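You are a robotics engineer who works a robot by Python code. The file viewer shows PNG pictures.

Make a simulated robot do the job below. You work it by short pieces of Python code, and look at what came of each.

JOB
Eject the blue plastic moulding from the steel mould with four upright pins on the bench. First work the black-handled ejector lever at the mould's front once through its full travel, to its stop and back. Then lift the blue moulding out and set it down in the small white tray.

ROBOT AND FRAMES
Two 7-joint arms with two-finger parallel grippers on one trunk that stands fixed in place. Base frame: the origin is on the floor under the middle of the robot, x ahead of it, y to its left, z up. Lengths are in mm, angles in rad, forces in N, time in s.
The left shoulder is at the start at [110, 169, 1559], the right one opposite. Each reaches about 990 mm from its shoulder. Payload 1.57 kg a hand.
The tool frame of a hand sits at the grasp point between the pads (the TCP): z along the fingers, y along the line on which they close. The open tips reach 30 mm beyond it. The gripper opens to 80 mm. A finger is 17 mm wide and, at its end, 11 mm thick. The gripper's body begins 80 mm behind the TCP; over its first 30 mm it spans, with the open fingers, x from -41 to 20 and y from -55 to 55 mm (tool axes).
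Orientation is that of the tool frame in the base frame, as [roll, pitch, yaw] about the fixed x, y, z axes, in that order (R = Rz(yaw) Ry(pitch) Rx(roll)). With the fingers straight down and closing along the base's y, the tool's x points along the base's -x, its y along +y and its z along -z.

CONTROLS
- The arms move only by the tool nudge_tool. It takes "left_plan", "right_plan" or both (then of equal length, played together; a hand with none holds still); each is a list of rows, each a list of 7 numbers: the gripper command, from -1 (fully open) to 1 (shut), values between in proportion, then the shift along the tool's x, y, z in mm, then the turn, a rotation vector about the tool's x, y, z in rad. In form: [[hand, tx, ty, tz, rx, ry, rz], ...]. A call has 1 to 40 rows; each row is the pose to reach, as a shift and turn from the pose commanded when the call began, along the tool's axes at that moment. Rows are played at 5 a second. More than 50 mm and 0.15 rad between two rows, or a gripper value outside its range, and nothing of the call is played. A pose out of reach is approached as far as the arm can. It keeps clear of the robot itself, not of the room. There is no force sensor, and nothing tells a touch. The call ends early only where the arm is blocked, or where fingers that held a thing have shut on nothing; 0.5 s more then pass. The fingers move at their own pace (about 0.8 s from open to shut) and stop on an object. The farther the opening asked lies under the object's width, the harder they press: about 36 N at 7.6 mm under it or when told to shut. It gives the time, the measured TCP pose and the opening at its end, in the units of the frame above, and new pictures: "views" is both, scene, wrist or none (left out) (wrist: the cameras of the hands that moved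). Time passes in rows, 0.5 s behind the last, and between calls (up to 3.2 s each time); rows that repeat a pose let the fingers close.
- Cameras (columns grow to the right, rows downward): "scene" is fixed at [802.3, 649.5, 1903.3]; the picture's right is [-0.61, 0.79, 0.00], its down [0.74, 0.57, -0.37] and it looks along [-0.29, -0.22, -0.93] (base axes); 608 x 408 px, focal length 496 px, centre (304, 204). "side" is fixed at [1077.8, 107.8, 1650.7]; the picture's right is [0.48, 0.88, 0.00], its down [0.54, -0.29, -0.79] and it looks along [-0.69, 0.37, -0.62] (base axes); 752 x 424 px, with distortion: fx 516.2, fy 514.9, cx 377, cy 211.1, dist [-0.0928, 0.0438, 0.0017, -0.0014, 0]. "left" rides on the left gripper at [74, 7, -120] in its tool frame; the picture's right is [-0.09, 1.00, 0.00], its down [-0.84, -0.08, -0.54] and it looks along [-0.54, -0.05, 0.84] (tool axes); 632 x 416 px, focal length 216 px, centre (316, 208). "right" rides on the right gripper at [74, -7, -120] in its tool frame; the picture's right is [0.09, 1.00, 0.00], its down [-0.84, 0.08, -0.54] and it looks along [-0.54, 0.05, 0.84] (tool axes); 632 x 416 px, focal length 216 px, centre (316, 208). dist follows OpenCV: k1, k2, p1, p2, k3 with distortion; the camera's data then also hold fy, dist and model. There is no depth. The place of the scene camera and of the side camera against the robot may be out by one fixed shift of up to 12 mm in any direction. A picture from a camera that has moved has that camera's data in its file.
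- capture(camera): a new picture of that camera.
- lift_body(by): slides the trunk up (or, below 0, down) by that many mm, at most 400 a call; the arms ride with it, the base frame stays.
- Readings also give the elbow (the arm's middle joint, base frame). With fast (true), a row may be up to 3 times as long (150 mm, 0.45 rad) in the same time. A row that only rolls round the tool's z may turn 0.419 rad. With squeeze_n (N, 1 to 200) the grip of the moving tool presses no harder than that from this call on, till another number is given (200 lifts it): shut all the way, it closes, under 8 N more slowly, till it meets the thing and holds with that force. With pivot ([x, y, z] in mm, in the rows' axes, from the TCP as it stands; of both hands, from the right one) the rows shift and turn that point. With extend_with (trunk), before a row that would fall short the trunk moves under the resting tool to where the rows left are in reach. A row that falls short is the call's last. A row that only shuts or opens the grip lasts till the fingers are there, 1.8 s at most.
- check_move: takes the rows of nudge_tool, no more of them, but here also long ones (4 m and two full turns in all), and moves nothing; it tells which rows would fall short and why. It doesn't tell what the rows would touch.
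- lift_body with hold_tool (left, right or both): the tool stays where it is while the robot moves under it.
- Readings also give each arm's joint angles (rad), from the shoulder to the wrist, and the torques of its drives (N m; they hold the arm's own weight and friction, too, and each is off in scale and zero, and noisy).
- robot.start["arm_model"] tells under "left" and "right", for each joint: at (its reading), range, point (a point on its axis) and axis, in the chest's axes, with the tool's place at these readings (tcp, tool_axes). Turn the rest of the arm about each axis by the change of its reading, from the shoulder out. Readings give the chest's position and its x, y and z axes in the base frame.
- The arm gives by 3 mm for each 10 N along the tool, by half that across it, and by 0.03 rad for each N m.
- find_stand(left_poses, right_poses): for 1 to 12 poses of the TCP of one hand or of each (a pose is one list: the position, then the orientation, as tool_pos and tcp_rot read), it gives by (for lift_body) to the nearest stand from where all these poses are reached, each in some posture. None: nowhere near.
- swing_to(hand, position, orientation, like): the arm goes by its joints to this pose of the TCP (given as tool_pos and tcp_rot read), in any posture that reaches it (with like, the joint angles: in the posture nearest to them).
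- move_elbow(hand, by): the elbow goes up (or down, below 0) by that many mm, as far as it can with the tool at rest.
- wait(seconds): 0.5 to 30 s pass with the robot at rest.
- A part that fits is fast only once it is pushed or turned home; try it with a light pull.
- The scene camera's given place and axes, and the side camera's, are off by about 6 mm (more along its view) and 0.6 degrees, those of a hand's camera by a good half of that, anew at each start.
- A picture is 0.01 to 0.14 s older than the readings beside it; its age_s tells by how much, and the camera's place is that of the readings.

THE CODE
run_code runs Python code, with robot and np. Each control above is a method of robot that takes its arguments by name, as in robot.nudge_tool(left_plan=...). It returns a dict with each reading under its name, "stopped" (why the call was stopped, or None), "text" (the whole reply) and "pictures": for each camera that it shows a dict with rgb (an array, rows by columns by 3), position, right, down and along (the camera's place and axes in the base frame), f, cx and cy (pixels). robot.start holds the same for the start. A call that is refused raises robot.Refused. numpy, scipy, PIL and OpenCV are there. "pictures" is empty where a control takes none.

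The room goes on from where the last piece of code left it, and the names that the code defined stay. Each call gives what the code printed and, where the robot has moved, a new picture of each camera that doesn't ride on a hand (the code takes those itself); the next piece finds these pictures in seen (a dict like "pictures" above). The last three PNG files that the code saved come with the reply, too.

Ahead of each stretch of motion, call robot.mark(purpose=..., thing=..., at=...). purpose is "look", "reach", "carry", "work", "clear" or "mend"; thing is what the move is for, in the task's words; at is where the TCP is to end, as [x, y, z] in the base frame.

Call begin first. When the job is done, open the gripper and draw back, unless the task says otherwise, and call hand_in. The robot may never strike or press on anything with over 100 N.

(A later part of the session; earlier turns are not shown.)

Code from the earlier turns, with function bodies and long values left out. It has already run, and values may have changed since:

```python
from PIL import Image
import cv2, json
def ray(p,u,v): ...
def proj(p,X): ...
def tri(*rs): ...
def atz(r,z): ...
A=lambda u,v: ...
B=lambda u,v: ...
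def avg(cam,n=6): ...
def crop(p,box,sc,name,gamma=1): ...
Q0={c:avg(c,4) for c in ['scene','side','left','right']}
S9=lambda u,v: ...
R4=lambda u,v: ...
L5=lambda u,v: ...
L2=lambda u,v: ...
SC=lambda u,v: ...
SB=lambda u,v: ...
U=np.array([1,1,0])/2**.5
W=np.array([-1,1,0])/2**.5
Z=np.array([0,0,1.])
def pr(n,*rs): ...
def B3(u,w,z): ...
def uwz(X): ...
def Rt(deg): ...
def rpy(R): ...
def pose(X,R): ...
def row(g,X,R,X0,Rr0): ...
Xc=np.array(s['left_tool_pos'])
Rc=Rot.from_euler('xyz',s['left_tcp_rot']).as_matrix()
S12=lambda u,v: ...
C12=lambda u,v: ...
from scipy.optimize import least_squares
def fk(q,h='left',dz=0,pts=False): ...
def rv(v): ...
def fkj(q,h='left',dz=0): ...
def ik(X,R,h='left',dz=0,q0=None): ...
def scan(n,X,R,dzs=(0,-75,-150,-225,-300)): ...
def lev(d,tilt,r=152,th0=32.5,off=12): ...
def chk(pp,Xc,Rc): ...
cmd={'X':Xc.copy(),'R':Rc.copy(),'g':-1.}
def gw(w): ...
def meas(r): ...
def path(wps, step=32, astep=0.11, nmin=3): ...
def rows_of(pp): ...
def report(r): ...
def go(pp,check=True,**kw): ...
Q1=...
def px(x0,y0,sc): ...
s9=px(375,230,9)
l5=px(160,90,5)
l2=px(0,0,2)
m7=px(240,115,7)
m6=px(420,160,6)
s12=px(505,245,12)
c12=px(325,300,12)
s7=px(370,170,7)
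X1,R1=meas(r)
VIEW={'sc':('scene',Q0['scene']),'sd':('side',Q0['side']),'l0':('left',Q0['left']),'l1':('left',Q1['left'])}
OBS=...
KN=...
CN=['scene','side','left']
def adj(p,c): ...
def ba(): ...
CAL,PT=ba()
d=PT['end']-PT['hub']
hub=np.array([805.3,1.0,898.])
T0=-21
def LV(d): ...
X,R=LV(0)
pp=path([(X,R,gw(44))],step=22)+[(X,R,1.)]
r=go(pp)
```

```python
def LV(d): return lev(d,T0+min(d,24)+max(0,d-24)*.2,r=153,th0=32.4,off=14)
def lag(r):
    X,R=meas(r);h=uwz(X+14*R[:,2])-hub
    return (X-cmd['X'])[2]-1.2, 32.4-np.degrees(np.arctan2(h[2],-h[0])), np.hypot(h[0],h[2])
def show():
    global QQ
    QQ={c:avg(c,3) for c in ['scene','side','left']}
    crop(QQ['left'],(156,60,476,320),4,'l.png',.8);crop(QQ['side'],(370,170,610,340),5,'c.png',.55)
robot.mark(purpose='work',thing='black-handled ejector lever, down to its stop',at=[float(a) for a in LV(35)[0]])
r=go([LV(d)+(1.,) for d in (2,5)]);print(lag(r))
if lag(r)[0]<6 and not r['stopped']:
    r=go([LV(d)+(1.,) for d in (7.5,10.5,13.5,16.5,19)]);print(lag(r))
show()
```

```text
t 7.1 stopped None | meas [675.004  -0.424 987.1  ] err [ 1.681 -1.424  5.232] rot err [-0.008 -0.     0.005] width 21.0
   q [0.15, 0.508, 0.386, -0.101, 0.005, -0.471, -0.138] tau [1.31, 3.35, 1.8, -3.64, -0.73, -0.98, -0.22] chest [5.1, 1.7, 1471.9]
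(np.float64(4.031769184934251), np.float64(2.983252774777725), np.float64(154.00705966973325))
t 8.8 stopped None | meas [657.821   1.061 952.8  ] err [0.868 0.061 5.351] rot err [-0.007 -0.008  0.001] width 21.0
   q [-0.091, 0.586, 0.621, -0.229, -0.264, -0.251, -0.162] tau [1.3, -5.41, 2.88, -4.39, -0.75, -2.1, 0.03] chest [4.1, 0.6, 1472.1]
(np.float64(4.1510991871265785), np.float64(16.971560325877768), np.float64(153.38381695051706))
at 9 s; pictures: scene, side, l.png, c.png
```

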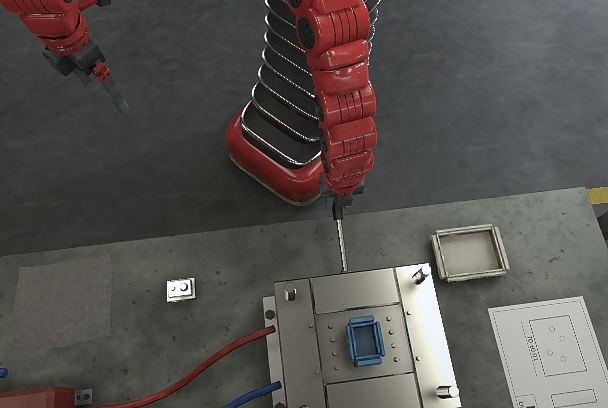

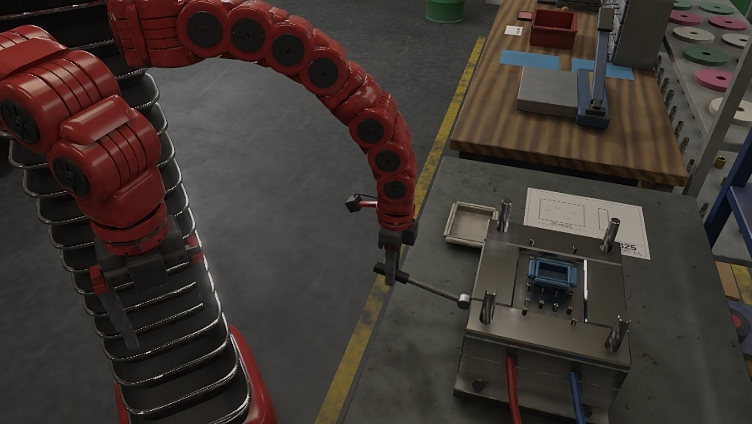

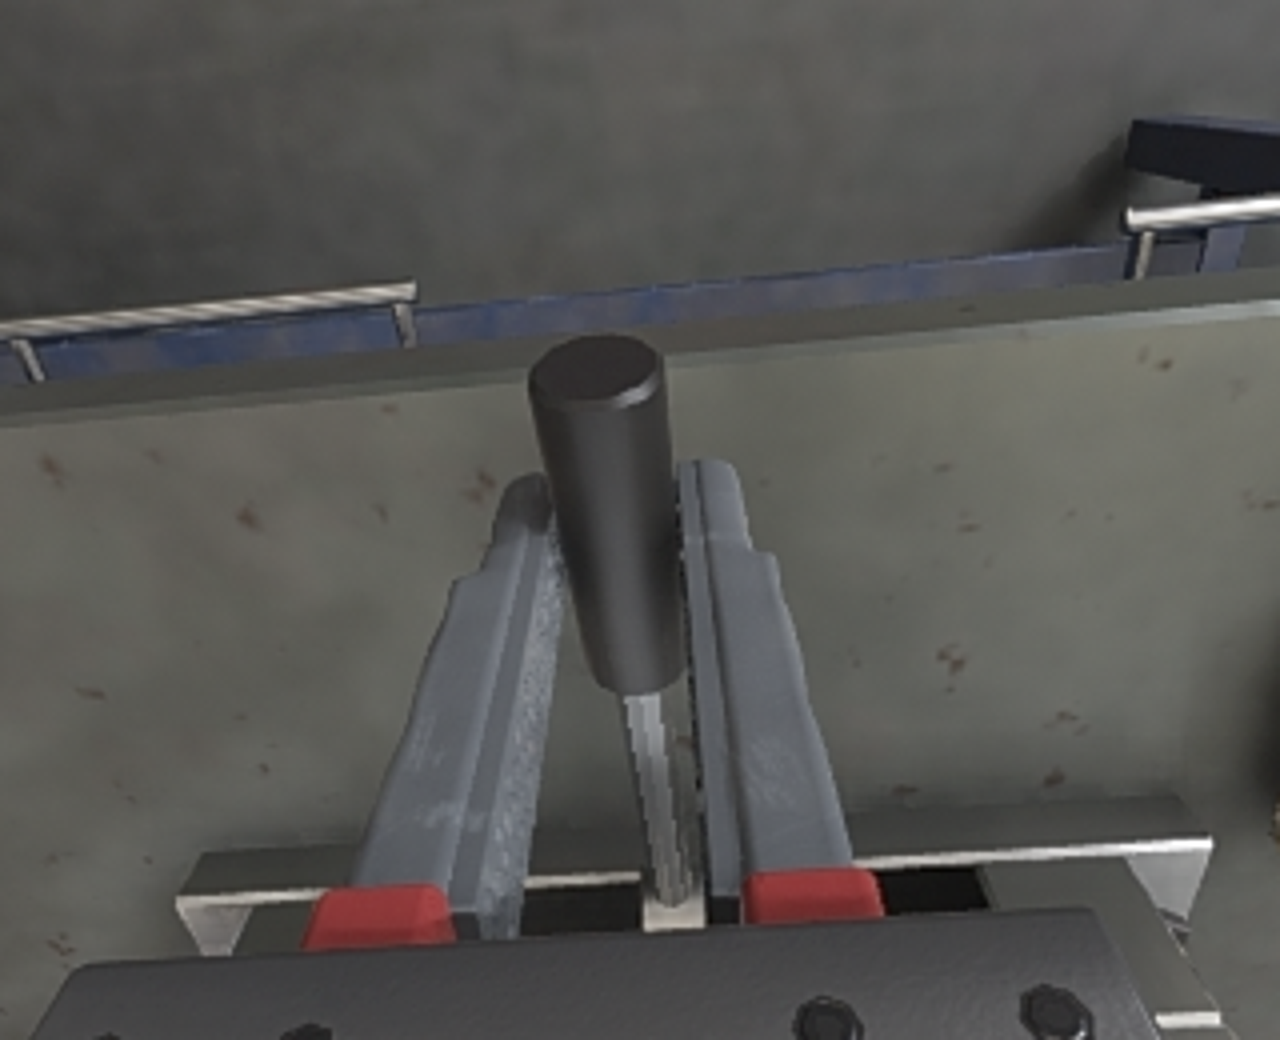

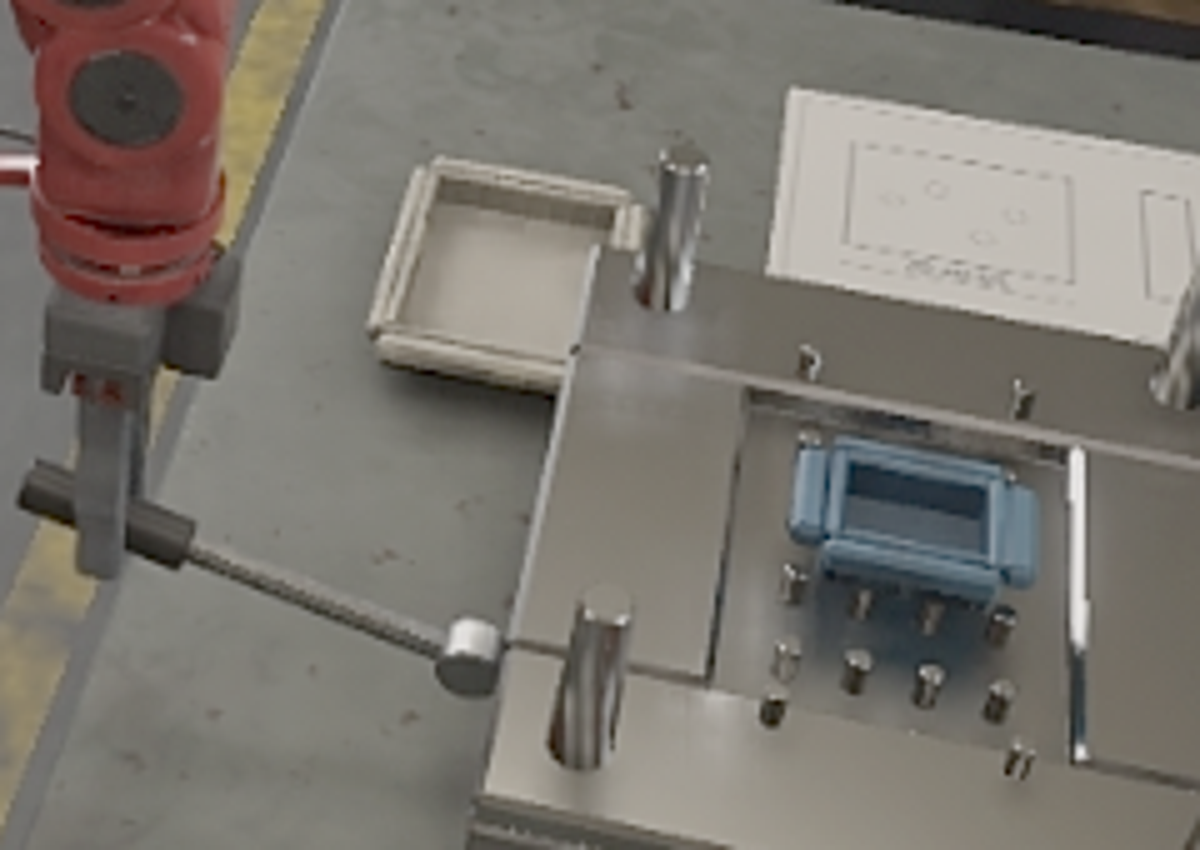

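```python
def LV(d): return lev(d,T0+min(d,20)+max(0,d-20)*.3,r=153,th0=32.4,off=14)
def bluec(p):
    a=p['rgb'][245:310,510:595].astype(float);m=(a[...,2]-a[...,0]>22)&(a[...,2]>62)
    v,u=np.nonzero(m);return round(u.mean()+510,2),round(v.mean()+245,2)
print(bluec(Q0['side']),bluec(QQ['side']))
dcur=19
while dcur<38:
    r=go([LV(d)+(1.,) for d in (dcur+2.3,dcur+4.5)])
    if r is None: break
    dcur+=4.5;l=lag(r);print(dcur,np.round(l,2),bluec(avg('side',1)))
    if l[0]>7 or r['stopped']: break
show()
```

```text
(np.float64(547.2), np.float64(279.53)) (np.float64(554.18), np.float64(272.97))
t 9.7 stopped None | meas [655.417  -0.212 940.   ] err [ 1.287 -1.212  4.329] rot err [-0.003 -0.008 -0.002] width 21.0
   q [-0.089, 0.581, 0.625, -0.244, -0.257, -0.218, -0.166] tau [1.51, -7.23, 2.52, -6.07, -0.55, -3.02, -0.04] chest [3.6, 0.2, 1472.1]
23.5 [  3.13  21.81 152.35] (np.float64(553.57), np.float64(271.69))
t 10.6 stopped None | meas [652.66    0.424 929.   ] err [ 0.251 -0.576  5.266] rot err [-0.006 -0.013 -0.001] width 21.0
   q [-0.075, 0.576, 0.62, -0.257, -0.241, -0.192, -0.176] tau [1.79, -5.17, 1.74, -4.72, -0.19, -1.63, -0.17] chest [3.2, 0.5, 1470.9]
28.0 [  4.07  26.02 153.07] (np.float64(553.99), np.float64(269.71))
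t 11.5 stopped None | meas [652.73   -0.636 919.7  ] err [ 1.102 -1.636  7.983] rot err [ 0.001 -0.003 -0.001] width 21.0
   q [-0.047, 0.567, 0.592, -0.265, -0.201, -0.173, -0.178] tau [0.42, -2.58, -0.02, -2.27, 0.2, 1.69, -0.06] chest [1.9, -0.7, 1471.0]
32.5 [  6.78  29.49 152.05] (np.float64(554.4), np.float64(268.82))
t 12.5 stopped stopped in row 2 (left hand): the arm was blocked; the commanded pose is now the measured one | meas [652.942  -0.707 919.5  ] err [ 1.151 -1.707 19.806] rot err [ 0.001  0.014 -0.002] width 21.0
   q [-0.059, 0.569, 0.602, -0.265, -0.213, -0.171, -0.176] tau [0.04, 12.42, -2.98, 9.83, 0.29, 8.98, -0.08] chest [2.0, 0.4, 1472.3]
t: 12.5
left_tool_pos: [462.2, 461.2, 919.5]
left_tcp_rot: [3.141, 0.058, -2.358]
left_gripper_width: 21.0
left_joint angles: [-0.059, 0.569, 0.602, -0.265, -0.213, -0.171, -0.176]
left_joint torques: [0.04, 12.42, -2.98, 9.83, 0.29, 8.98, -0.08]
left_elbow: [394.5, 374.9, 1342.4]
right_tool_pos: [633.2, 70.4, 1209.5]
right_tcp_rot: [-3.141, -0.001, -3.141]
right_gripper_width: 79.9
right_joint angles: [0.236, 0.55, -0.442, 0.084, 0.065, -0.651, 0.67]
right_joint torques: [0.78, 18.8, 0.47, 2.97, -0.2, 0.26, 0.04]
right_elbow: [480.8, -53.0, 1446.2]
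left joints allow a turn about the tool's z of: [2.967, -3.142]
trunk travel left (down, up): [-871.0, 19.0]
chest position: [2.0, 0.4, 1472.3]
chest axes: [[1.0, 0.0001, -0.0019], [-0.0001, 1.0, 0.0001], [0.0019, -0.0001, 1.0]]
stopped in row 2 (left hand): the arm was blocked; the commanded pose is now the measured one
37.0 [ 18.61  29.56 151.73] (np.float64(554.18), np.float64(268.96))
at 13 s; pictures: scene, side, l.png, c.png
```

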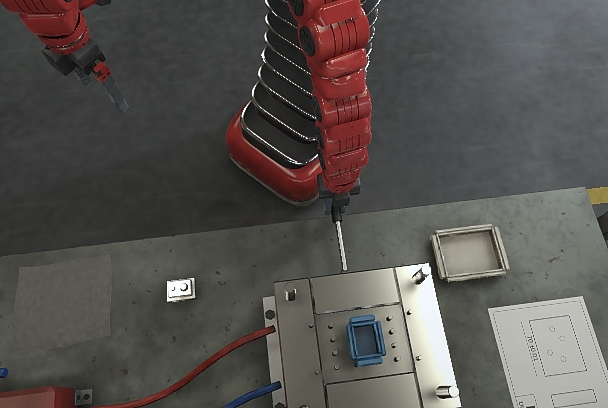

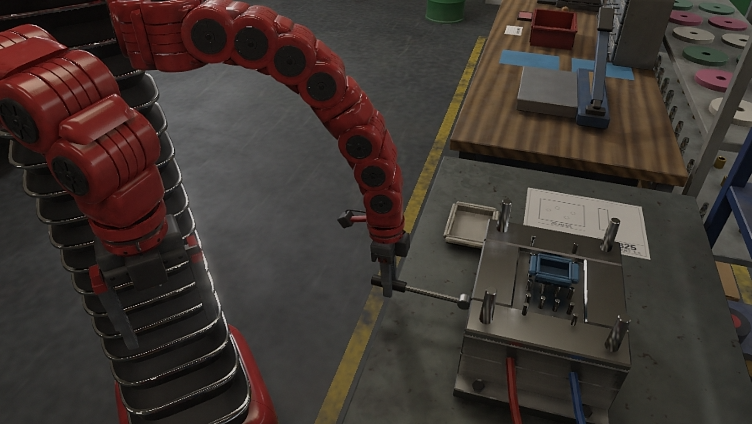

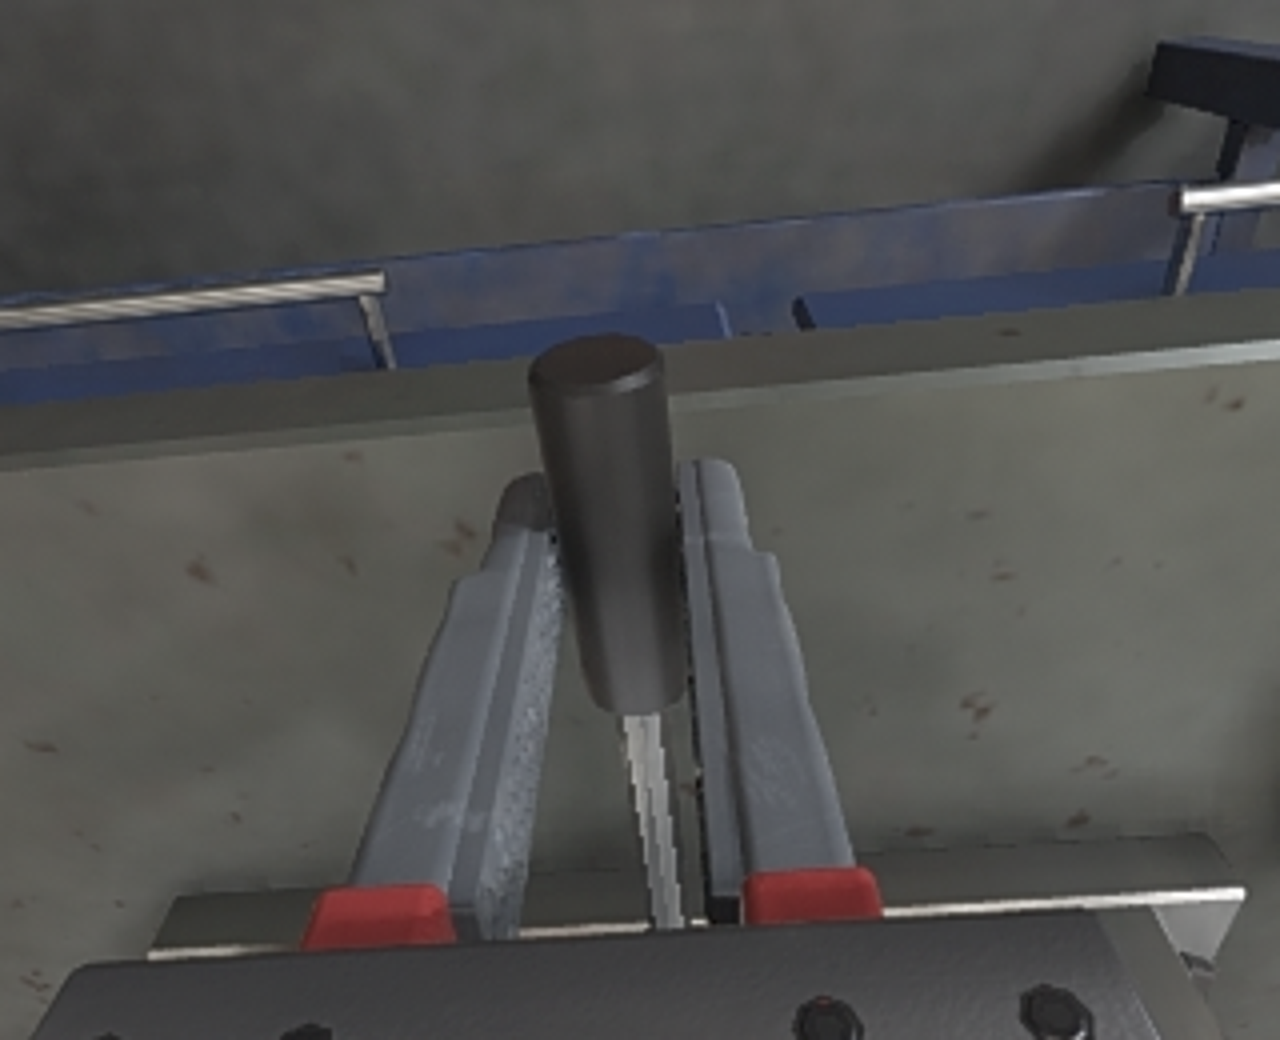

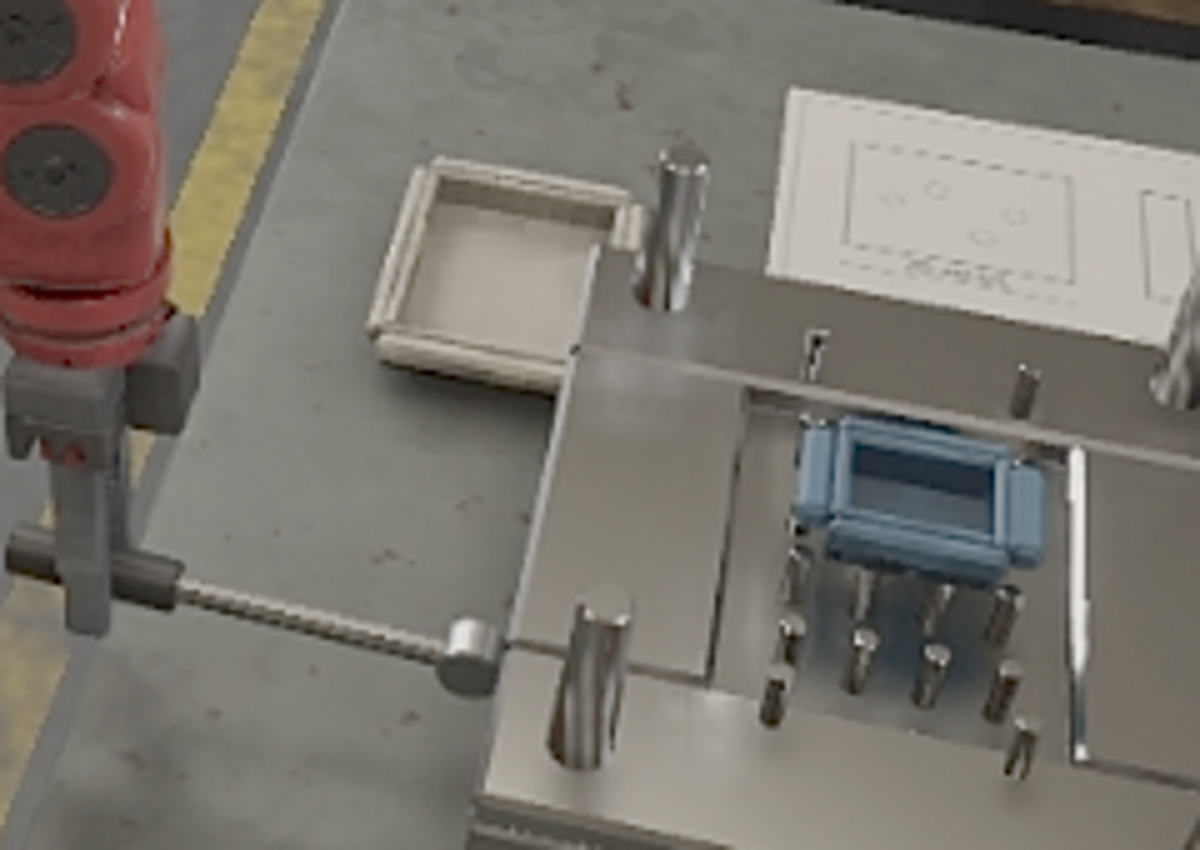

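```python
Qstop=QQ
cmd['X'],cmd['R']=meas(r)
print('tilt',np.degrees(np.arctan2(cmd['R'][:,2]@U,-cmd['R'][2,2])))
OFF=B3(.7,-1.2,1.4)
def LB(d):
    X,R=lev(d,T0+d*24/30,r=153,th0=32.4,off=14);return X+OFF,R
robot.mark(purpose='work',thing='black-handled ejector lever, back to its rest',at=[float(a) for a in LB(0)[0]])
r=go([LB(d)+(1.,) for d in (28,25,21.5,18,14.5,11,7.5,4.5,1.8,-.6)]);print(lag(r))
show();print(bluec(QQ['side']))
```

```text
tilt 3.3232110131408437
t 15.7 stopped None | meas [679.812  -0.141 989.7  ] err [-2.997  0.059 -6.057] rot err [0.002 0.001 0.001] width 21.0
   q [0.41, 0.435, 0.199, 0.023, 0.089, -0.597, -0.03] tau [2.03, 38.84, 5.7, 18.69, -0.36, 12.88, -0.17] chest [1.7, 0.0, 1472.6]
(np.float64(-7.2574085783044895), np.float64(1.3392617934723212), np.float64(152.49270728555024))
(np.float64(549.02), np.float64(279.37))
at 16 s; pictures: scene, side, l.png, c.png
```

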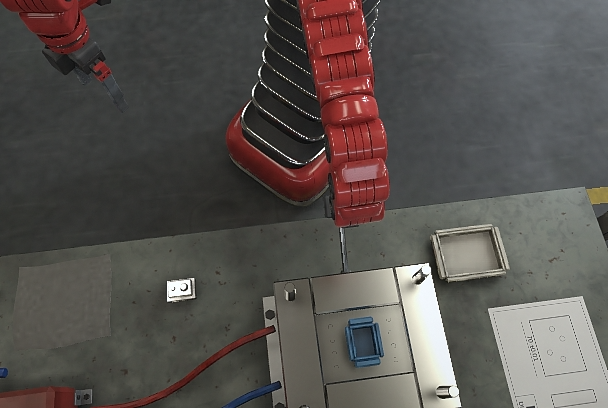

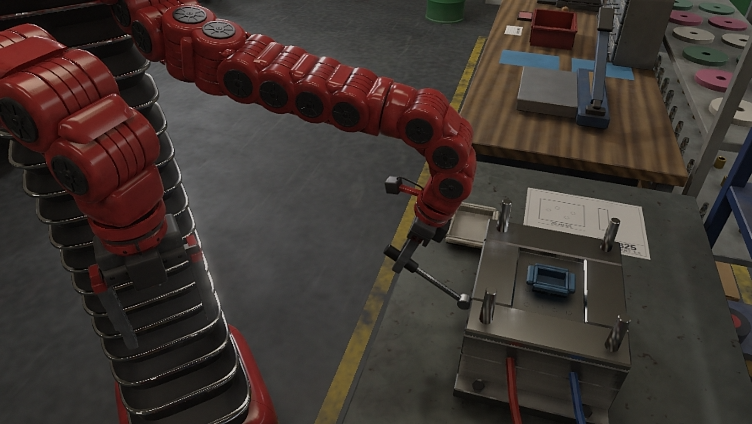

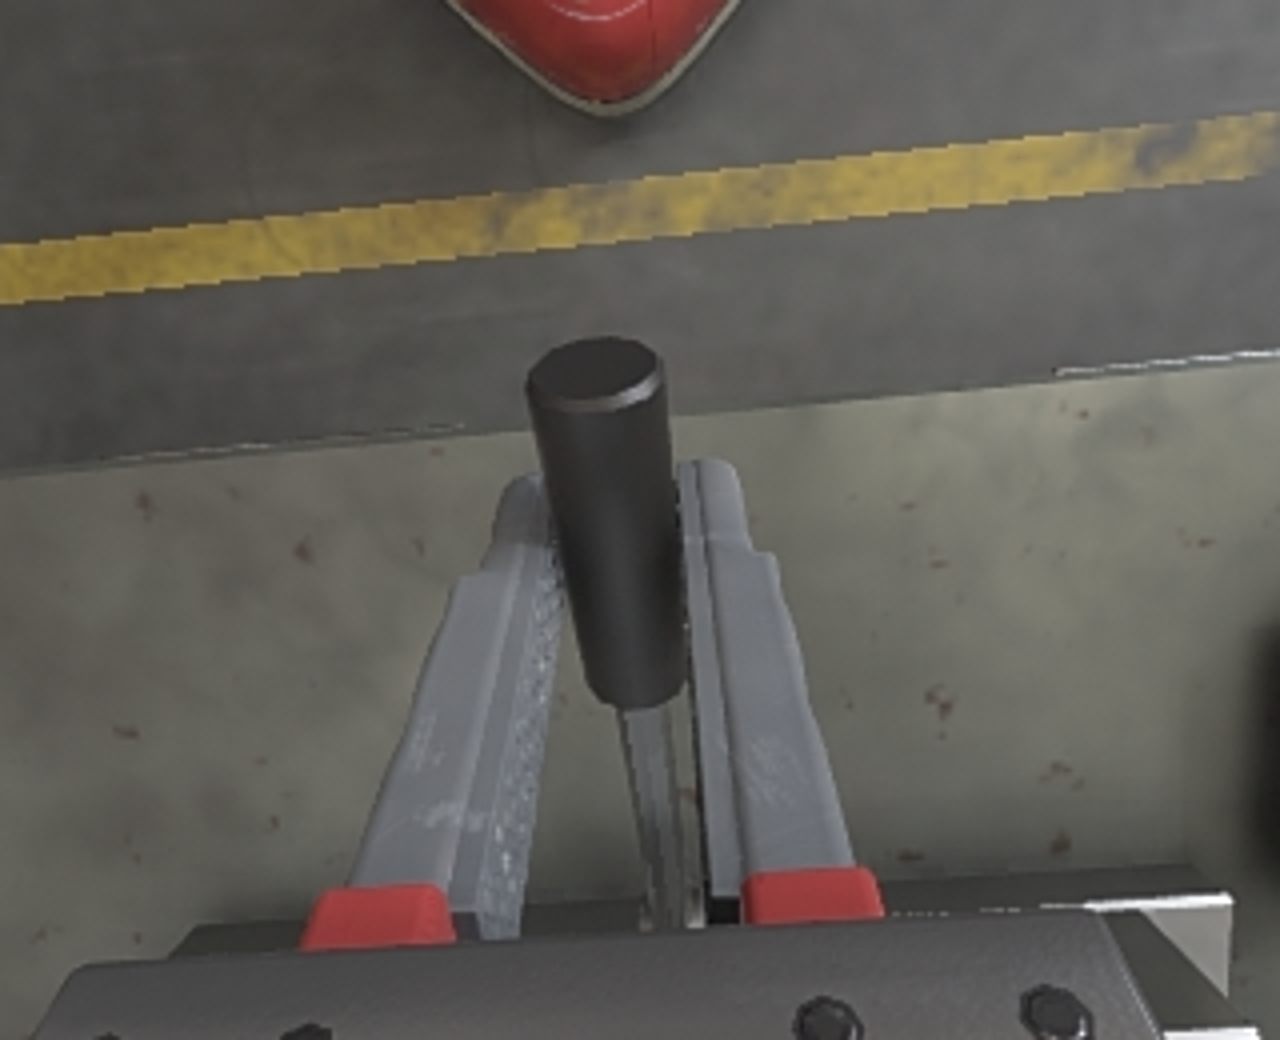

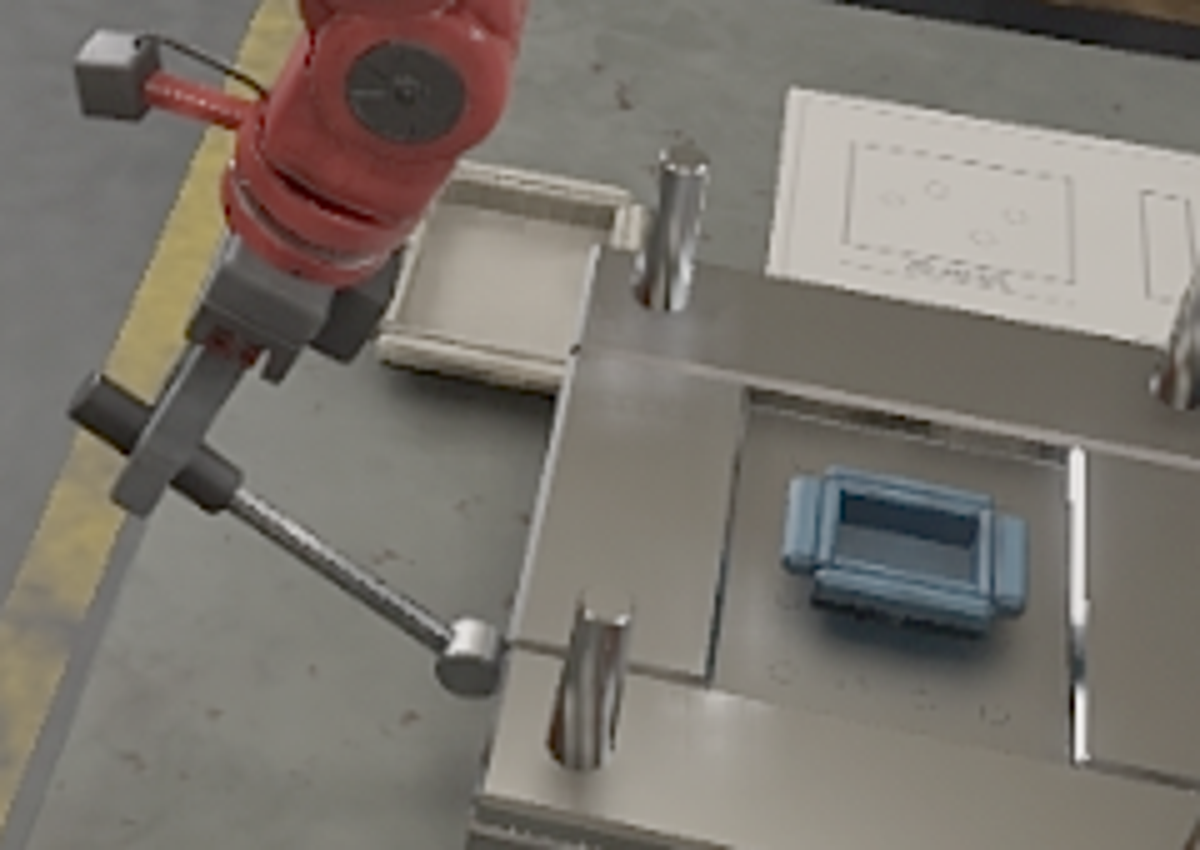

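```python
sc=adj(QQ['scene'],CAL['scene']);sd=adj(QQ['side'],CAL['side']);L1=adj(Q1['left'],CAL['left']);L0=adj(Q0['left'],CAL['left'])
def ortho(p,u0,u1,w0,w1,z,k=8,gamma=.7,grid=10):
    ww,uu=np.meshgrid(w0+(np.arange(int((w1-w0)*k))+.5)/k,u0+(np.arange(int((u1-u0)*k))+.5)/k)
    X=uu[...,None]*U+ww[...,None]*W+z*Z
    uv=proj(p,X.reshape(-1,3)).astype(np.float32)
    im=cv2.remap(p['rgb'],uv[0].reshape(uu.shape),uv[1].reshape(uu.shape),cv2.INTER_CUBIC)
    im=(255*(im/255.)**gamma).astype(np.uint8).copy()
    for u in range(int(np.ceil(u0/grid))*grid,int(u1),grid):
        cv2.putText(im,str(u),(0,int((u-u0)*k)+4),0,.4,(255,255,0),1)
        for w in range(int(np.ceil(w0/grid))*grid,int(w1),grid): cv2.circle(im,(int((w-w0)*k),int((u-u0)*k)),1,(255,0,0),-1)
    for w in range(int(np.ceil(w0/grid))*grid,int(w1),grid): cv2.putText(im,str(w),(int((w-w0)*k)-10,12),0,.4,(255,255,0),1)
    return im
Image.fromarray(np.hstack([ortho(sc,890,1010,-50,50,1006,6),ortho(sd,890,1010,-50,50,1006,6,.55)])).save('a.png')
Image.fromarray(np.vstack([np.hstack([ortho(p,715,845,195,360,871,4,1) for p in pr_]) for pr_ in ((L0,L1),(adj(Q0['scene'],CAL['scene']),adj(Q0['side'],CAL['side'])))])).save('b.png')
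# depths: tray floor corner, pocket floor
o,d=ray(L1,*m6(662,448));print('tray floor',uwz(o+d*(338.5-o@W)/(d@W)))
o,d=ray(L1,*m6(718,470));print('tray rim',uwz(o+d*(338.5-o@W)/(d@W)))
for uv in [(560,62),(560,95),(560,150)]:
    o,d=ray(sd,*s12(*uv));print('pocket wall',uwz(o+d*(80-o@W)/(d@W)))
for uv in [(560,305),(560,385)]:
    o,d=ray(sd,*s12(*uv));print('part wall',uwz(o+d*(19.8-o@W)/(d@W)))
for t in (36,40,44):
    print(t,robot.find_stand(left_poses=[pose(B3(939,2,1015),Rt(t)),pose(B3(920,2,1100),Rt(t)),pose(B3(770,278,885),Rt(t)),pose(B3(770,278,950),Rt(t))])['by'])
    for n,X in [('pre',B3(890,2,1075)),('part',B3(939,2,1015)),('up',B3(930,2,1110)),('mid',B3(860,140,1120)),('over',B3(775,275,1050)),('over',B3(770,278,950)),('tray',B3(770,278,885))]:
        scan(n,X,Rt(t),(0,-100,-150,-200,-250))
```

```text
tray floor [825.879 338.5   855.144]
tray rim [825.479 338.5   870.603]
pocket wall [ 947.191   80.    1002.632]
pocket wall [948.579  80.    995.985]
pocket wall [950.922  80.    984.787]
part wall [ 948.726   19.8   1007.18 ]
part wall [952.072  19.8   991.306]
36 -300.0
pre [ 890.    2. 1075.] -100.0 [(0, 0.01, 0.68), (-100, 0.03, 0.85), (-150, 0.02, 0.87), (-200, 0.03, 0.89), (-250, 0.03, 0.88)]
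part [ 939.    2. 1015.] -300.0 [(0, 28.86, 0.51), (-100, 1.45, 0.63), (-150, 0.0, 0.66), (-200, 0.01, 0.71), (-250, 0.01, 0.77)]
up [ 930.    2. 1110.] -200.0 [(0, 0.0, 0.6), (-100, 0.01, 0.7), (-150, 0.01, 0.75), (-200, 0.01, 0.82), (-250, 0.02, 0.88)]
mid [ 860.  140. 1120.] 0.0 [(0, 0.02, 0.84), (-100, 0.09, 1.0), (-150, 0.13, 1.0), (-200, 0.03, 0.99), (-250, 0.04, 0.97)]
over [ 775.  275. 1050.] 0.0 [(0, 0.04, 0.76), (-100, 0.04, 0.95), (-150, 15.63, 1.0), (-200, 28.75, 1.0), (-250, 27.95, 1.0)]
over [770. 278. 950.] -100.0 [(0, 0.02, 0.63), (-100, 0.05, 0.78), (-150, 0.05, 0.85), (-200, 0.04, 0.96), (-250, 18.15, 1.0)]
tray [770. 278. 885.] -200.0 [(0, 2.55, 0.47), (-100, 0.03, 0.71), (-150, 0.04, 0.77), (-200, 0.05, 0.81), (-250, 0.04, 0.93)]
40 -200.0
pre [ 890.    2. 1075.] -100.0 [(0, 0.01, 0.69), (-100, 0.03, 0.89), (-150, 0.05, 0.97), (-200, 0.02, 0.91), (-250, 0.03, 0.91)]
part [ 939.    2. 1015.] -300.0 [(0, 22.31, 0.5), (-100, 0.0, 0.57), (-150, 0.01, 0.63), (-200, 0.01, 0.69), (-250, 0.01, 0.74)]
up [ 930.    2. 1110.] -100.0 [(0, 0.0, 0.58), (-100, 0.01, 0.72), (-150, 0.01, 0.76), (-200, 0.01, 0.8), (-250, 0.01, 0.85)]
mid [ 860.  140. 1120.] 0.0 [(0, 0.03, 0.84), (-100, 0.13, 1.0), (-150, 6.18, 1.0), (-200, 0.03, 0.99), (-250, 0.04, 1.0)]
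over [ 775.  275. 1050.] 0.0 [(0, 0.06, 0.87), (-100, 0.06, 0.94), (-150, 20.37, 1.0), (-200, 37.72, 1.0), (-250, 38.99, 1.0)]
over [770. 278. 950.] -100.0 [(0, 0.03, 0.72), (-100, 0.07, 0.88), (-150, 0.08, 0.89), (-200, 0.07, 0.95), (-250, 22.71, 1.0)]
tray [770. 278. 885.] -200.0 [(0, 1.9, 0.48), (-100, 0.04, 0.8), (-150, 0.06, 0.87), (-200, 0.08, 0.9), (-250, 0.07, 0.91)]
44 -200.0
pre [ 890.    2. 1075.] -100.0 [(0, 0.01, 0.7), (-100, 0.03, 0.91), (-150, 0.04, 1.0), (-200, 0.12, 1.0), (-250, 0.03, 0.93)]
part [ 939.    2. 1015.] -200.0 [(0, 16.74, 0.49), (-100, 0.0, 0.57), (-150, 0.01, 0.65), (-200, 0.01, 0.71), (-250, 0.01, 0.75)]
up [ 930.    2. 1110.] -100.0 [(0, 0.0, 0.6), (-100, 0.01, 0.74), (-150, 0.01, 0.78), (-200, 0.01, 0.8), (-250, 0.01, 0.83)]
mid [ 860.  140. 1120.] 0.0 [(0, 0.06, 0.83), (-100, 3.57, 1.0), (-150, 16.07, 1.0), (-200, 15.09, 1.0), (-250, 0.04, 1.0)]
over [ 775.  275. 1050.] 0.0 [(0, 0.08, 0.94), (-100, 0.11, 0.95), (-150, 21.2, 1.0), (-200, 45.31, 1.0), (-250, 49.51, 1.0)]
over [770. 278. 950.] -100.0 [(0, 0.0, 0.51), (-100, 0.08, 0.95), (-150, 0.11, 0.99), (-200, 0.11, 0.96), (-250, 8.6, 1.0)]
tray [770. 278. 885.] -200.0 [(0, 3.14, 0.49), (-100, 0.05, 0.85), (-150, 0.07, 0.93), (-200, 0.1, 0.98), (-250, 0.12, 0.98)]
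at 16 s; pictures: scene, side, a.png, b.png
```

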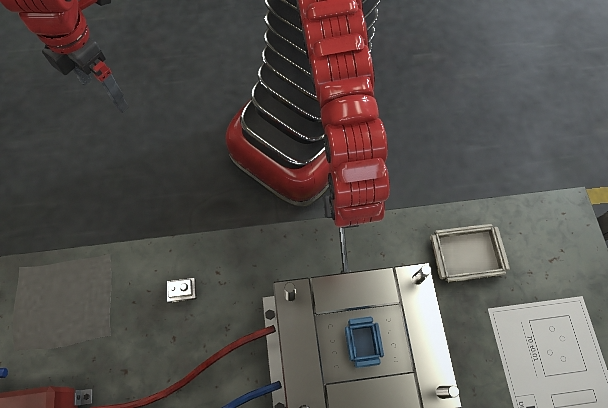

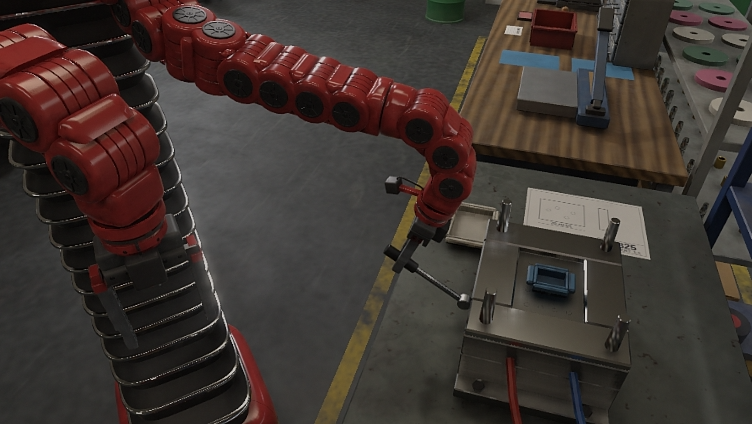

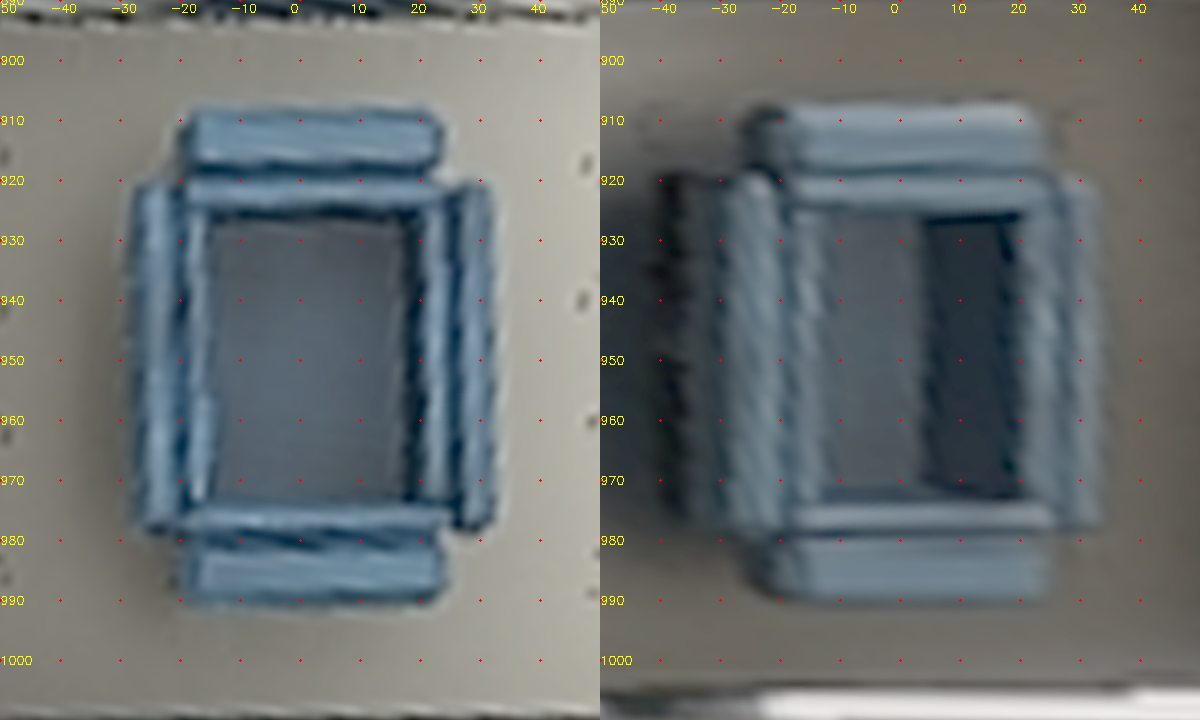

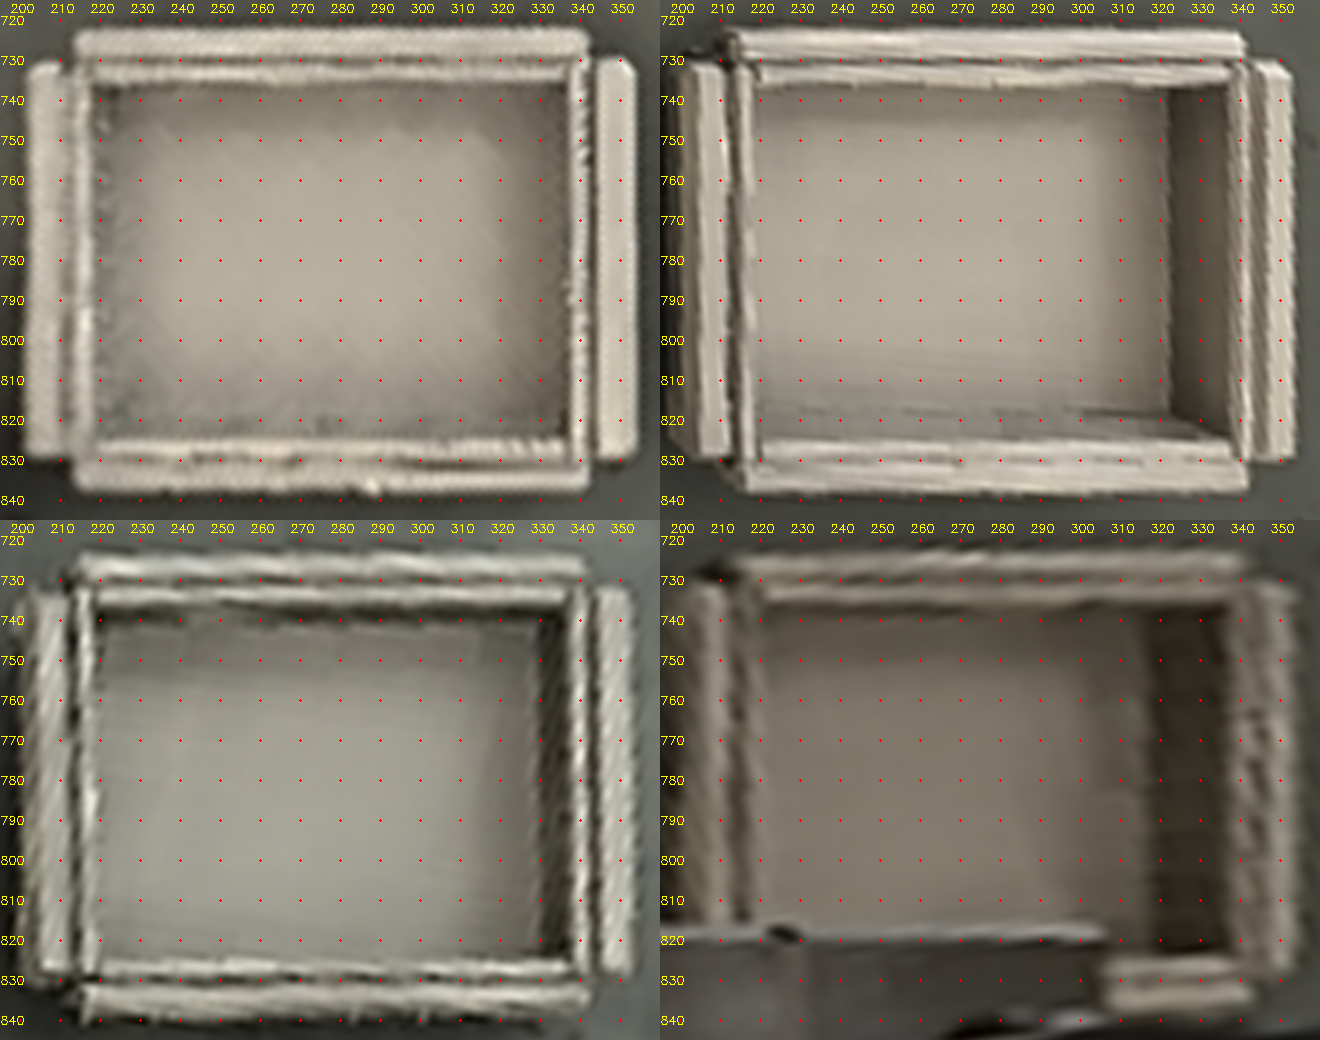

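```python
def plan(t,dz):
    a=[(B3(699,0,1045),Rt(-17)),(B3(800,1,1085),Rt(10)),(B3(895,2,1072),Rt(t))]
    b=[B3(895,2,1072),B3(939,2,1016),B3(937,2,1075),B3(922,120,1080),B3(880,230,1050),B3(805,275,980),B3(770,278,925),B3(770,278,884)]
    return a+[(X-dz*Z,Rt(t)) for X in b]
for t in (38,40,42,45):
    for dz in (-110,-140,-170,-200):
        pp=plan(t,dz);print(t,dz,chk(pp,cmd['X'],cmd['R'])[:140])
q=r['left_joint angles']
for X,R in plan(40,-150):
    q,e,m=ik(X,R,q0=q);print('   ',uwz(X).round(),q,round(e,1),round(m,2))
```

```text
38 -110 every row is in reach
38 -140 every row is in reach
38 -170 every row is in reach
38 -200 every row is in reach
40 -110 every row is in reach
40 -140 every row is in reach
40 -170 every row is in reach
40 -200 every row is in reach
42 -110 every row is in reach
42 -140 every row is in reach
42 -170 every row is in reach
42 -200 every row is in reach
45 -110 every row is in reach
45 -140 every row is in reach
45 -170 every row is in reach
45 -200 every row is in reach
    [ 699.   -0. 1045.] [ 0.645  0.511  0.017 -0.082  0.032 -0.5    0.1  ] 0.0 0.75
    [ 800.    1. 1085.] [ 1.096  0.504 -0.316 -0.001 -0.092 -0.451  0.331] 0.0 0.73
    [ 895.    2. 1072.] [ 1.058  0.355 -0.313  0.18  -0.443 -0.391  0.213] 0.0 0.57
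    [ 895.    2. 1222.] [ 1.18   0.432 -0.42   0.22  -0.429 -0.522  0.201] 0.0 0.77
    [ 939.    2. 1166.] [ 0.915  0.453 -0.195  0.143 -0.234 -0.421  0.215] 0.0 0.64
    [ 937.    2. 1225.] [ 0.975  0.486 -0.238  0.152 -0.225 -0.466  0.226] 0.0 0.7
    [ 922.  120. 1230.] [ 1.266  0.483 -0.295  0.162 -0.121 -0.473  0.056] 0.0 0.69
    [ 880.  230. 1200.] [ 1.56   0.449 -0.356  0.175 -0.065 -0.468 -0.14 ] 0.0 0.69
    [ 805.  275. 1130.] [ 1.661  0.301 -0.387  0.325 -0.208 -0.553 -0.473] 0.0 0.81
    [ 770.  278. 1075.] [ 1.658  0.237 -0.363  0.364 -0.198 -0.549 -0.61 ] 0.0 0.81
    [ 770.  278. 1034.] [ 1.615  0.226 -0.3    0.347 -0.099 -0.51  -0.601] 0.0 0.75
at 16 s; pictures: scene, side
```

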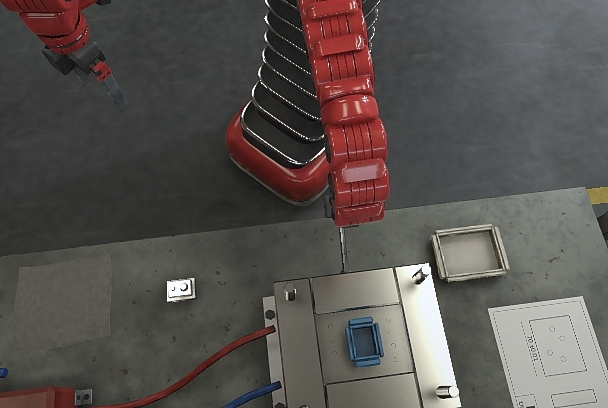

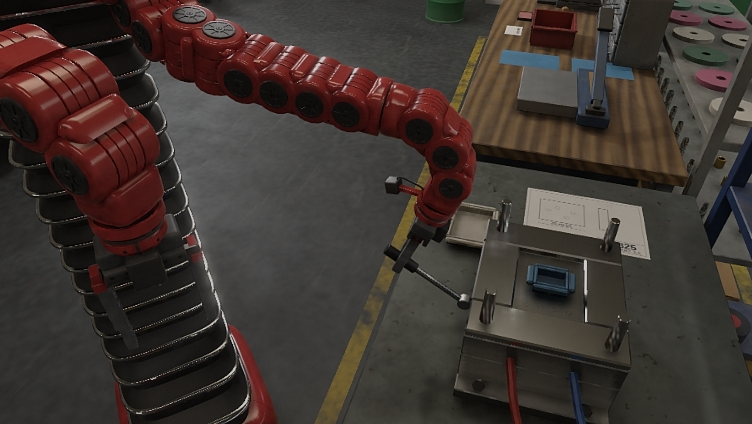

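```python
robot.mark(purpose='clear',thing='black-handled ejector lever',at=[float(a) for a in cmd['X']])
r=go([(cmd['X'],cmd['R'],gw(45))],check=False)
RG=Rt(40)
robot.mark(purpose='reach',thing='blue plastic moulding',at=[float(a) for a in B3(937,2.5,1019)])
pp=path([(B3(704,0,1042),Rt(-15),gw(62)),(B3(795,1,1078),Rt(11),-1),(B3(893,2.5,1072),RG,-1)])
print(len(pp))
r=go(pp)
if r and not r['stopped']:
    r=robot.lift_body(by=-160,hold_tool='left');report(r);print(r['text'])
    Q3={c:avg(c,3) for c in ['scene','side','left']}
    crop(Q3['left'],(196,90,436,290),5,'l.png',.8);crop(Q3['side'],(370,140,610,340),5,'c.png',.55)
```

```text
t 17.8 stopped None | meas [683.843   0.778 992.9  ] err [ 1.033  0.978 -2.857] rot err [ 0.002 -0.005 -0.001] width 45.1
   q [0.389, 0.436, 0.216, 0.021, 0.094, -0.595, -0.04] tau [-0.65, 17.67, 2.04, 2.79, 0.15, -0.48, -0.15] chest [4.0, 2.2, 1471.5]
13
t 21.7 stopped None | meas [ 892.227    3.253 1070.9  ] err [-0.773  0.753 -1.1  ] rot err [ 0.006 -0.007  0.002] width 78.9
   q [0.098, 0.59, 0.471, -0.197, 0.157, -0.072, -0.447] tau [0.37, 14.53, -2.36, 3.01, 0.36, 0.62, -0.12] chest [4.1, 2.3, 1471.5]
t 23.8 stopped None | meas [ 892.934    3.818 1070.1  ] err [-0.066  1.318 -1.9  ] rot err [ 0.004 -0.006 -0.   ] width 78.9
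   q [-0.166, 0.646, 0.644, -0.119, -0.148, -0.178, -0.337] tau [0.21, 10.74, -5.9, 4.08, 0.28, 0.67, -0.09] chest [5.0, 2.2, 1379.4]
t: 23.8
left_tool_pos: [628.7, 634.1, 1070.1]
left_tcp_rot: [3.136, 0.704, -2.36]
left_gripper_width: 78.9
left_joint angles: [-0.166, 0.646, 0.644, -0.119, -0.148, -0.178, -0.337]
left_joint torques: [0.21, 10.74, -5.9, 4.08, 0.28, 0.67, -0.09]
left_elbow: [408.0, 376.1, 1341.5]
left hand out of reach, approached as far as the arm can: row 1
right_tool_pos: [636.5, 69.7, 1114.9]
right_tcp_rot: [-3.139, -0.001, -3.141]
right_gripper_width: 79.9
right_joint angles: [0.241, 0.546, -0.445, 0.087, 0.058, -0.653, 0.672]
right_joint torques: [1.06, 18.6, 0.28, 3.25, -0.11, 0.17, 0.05]
right_elbow: [482.0, -53.4, 1349.1]
trunk travel left (down, up): [-777.0, 113.0]
chest position: [5.0, 2.2, 1379.4]
chest axes: [[1.0, -0.0001, -0.0033], [0.0001, 1.0, -0.0012], [0.0033, 0.0012, 1.0]]
at 24 s; pictures: scene, side, l.png, c.png
```

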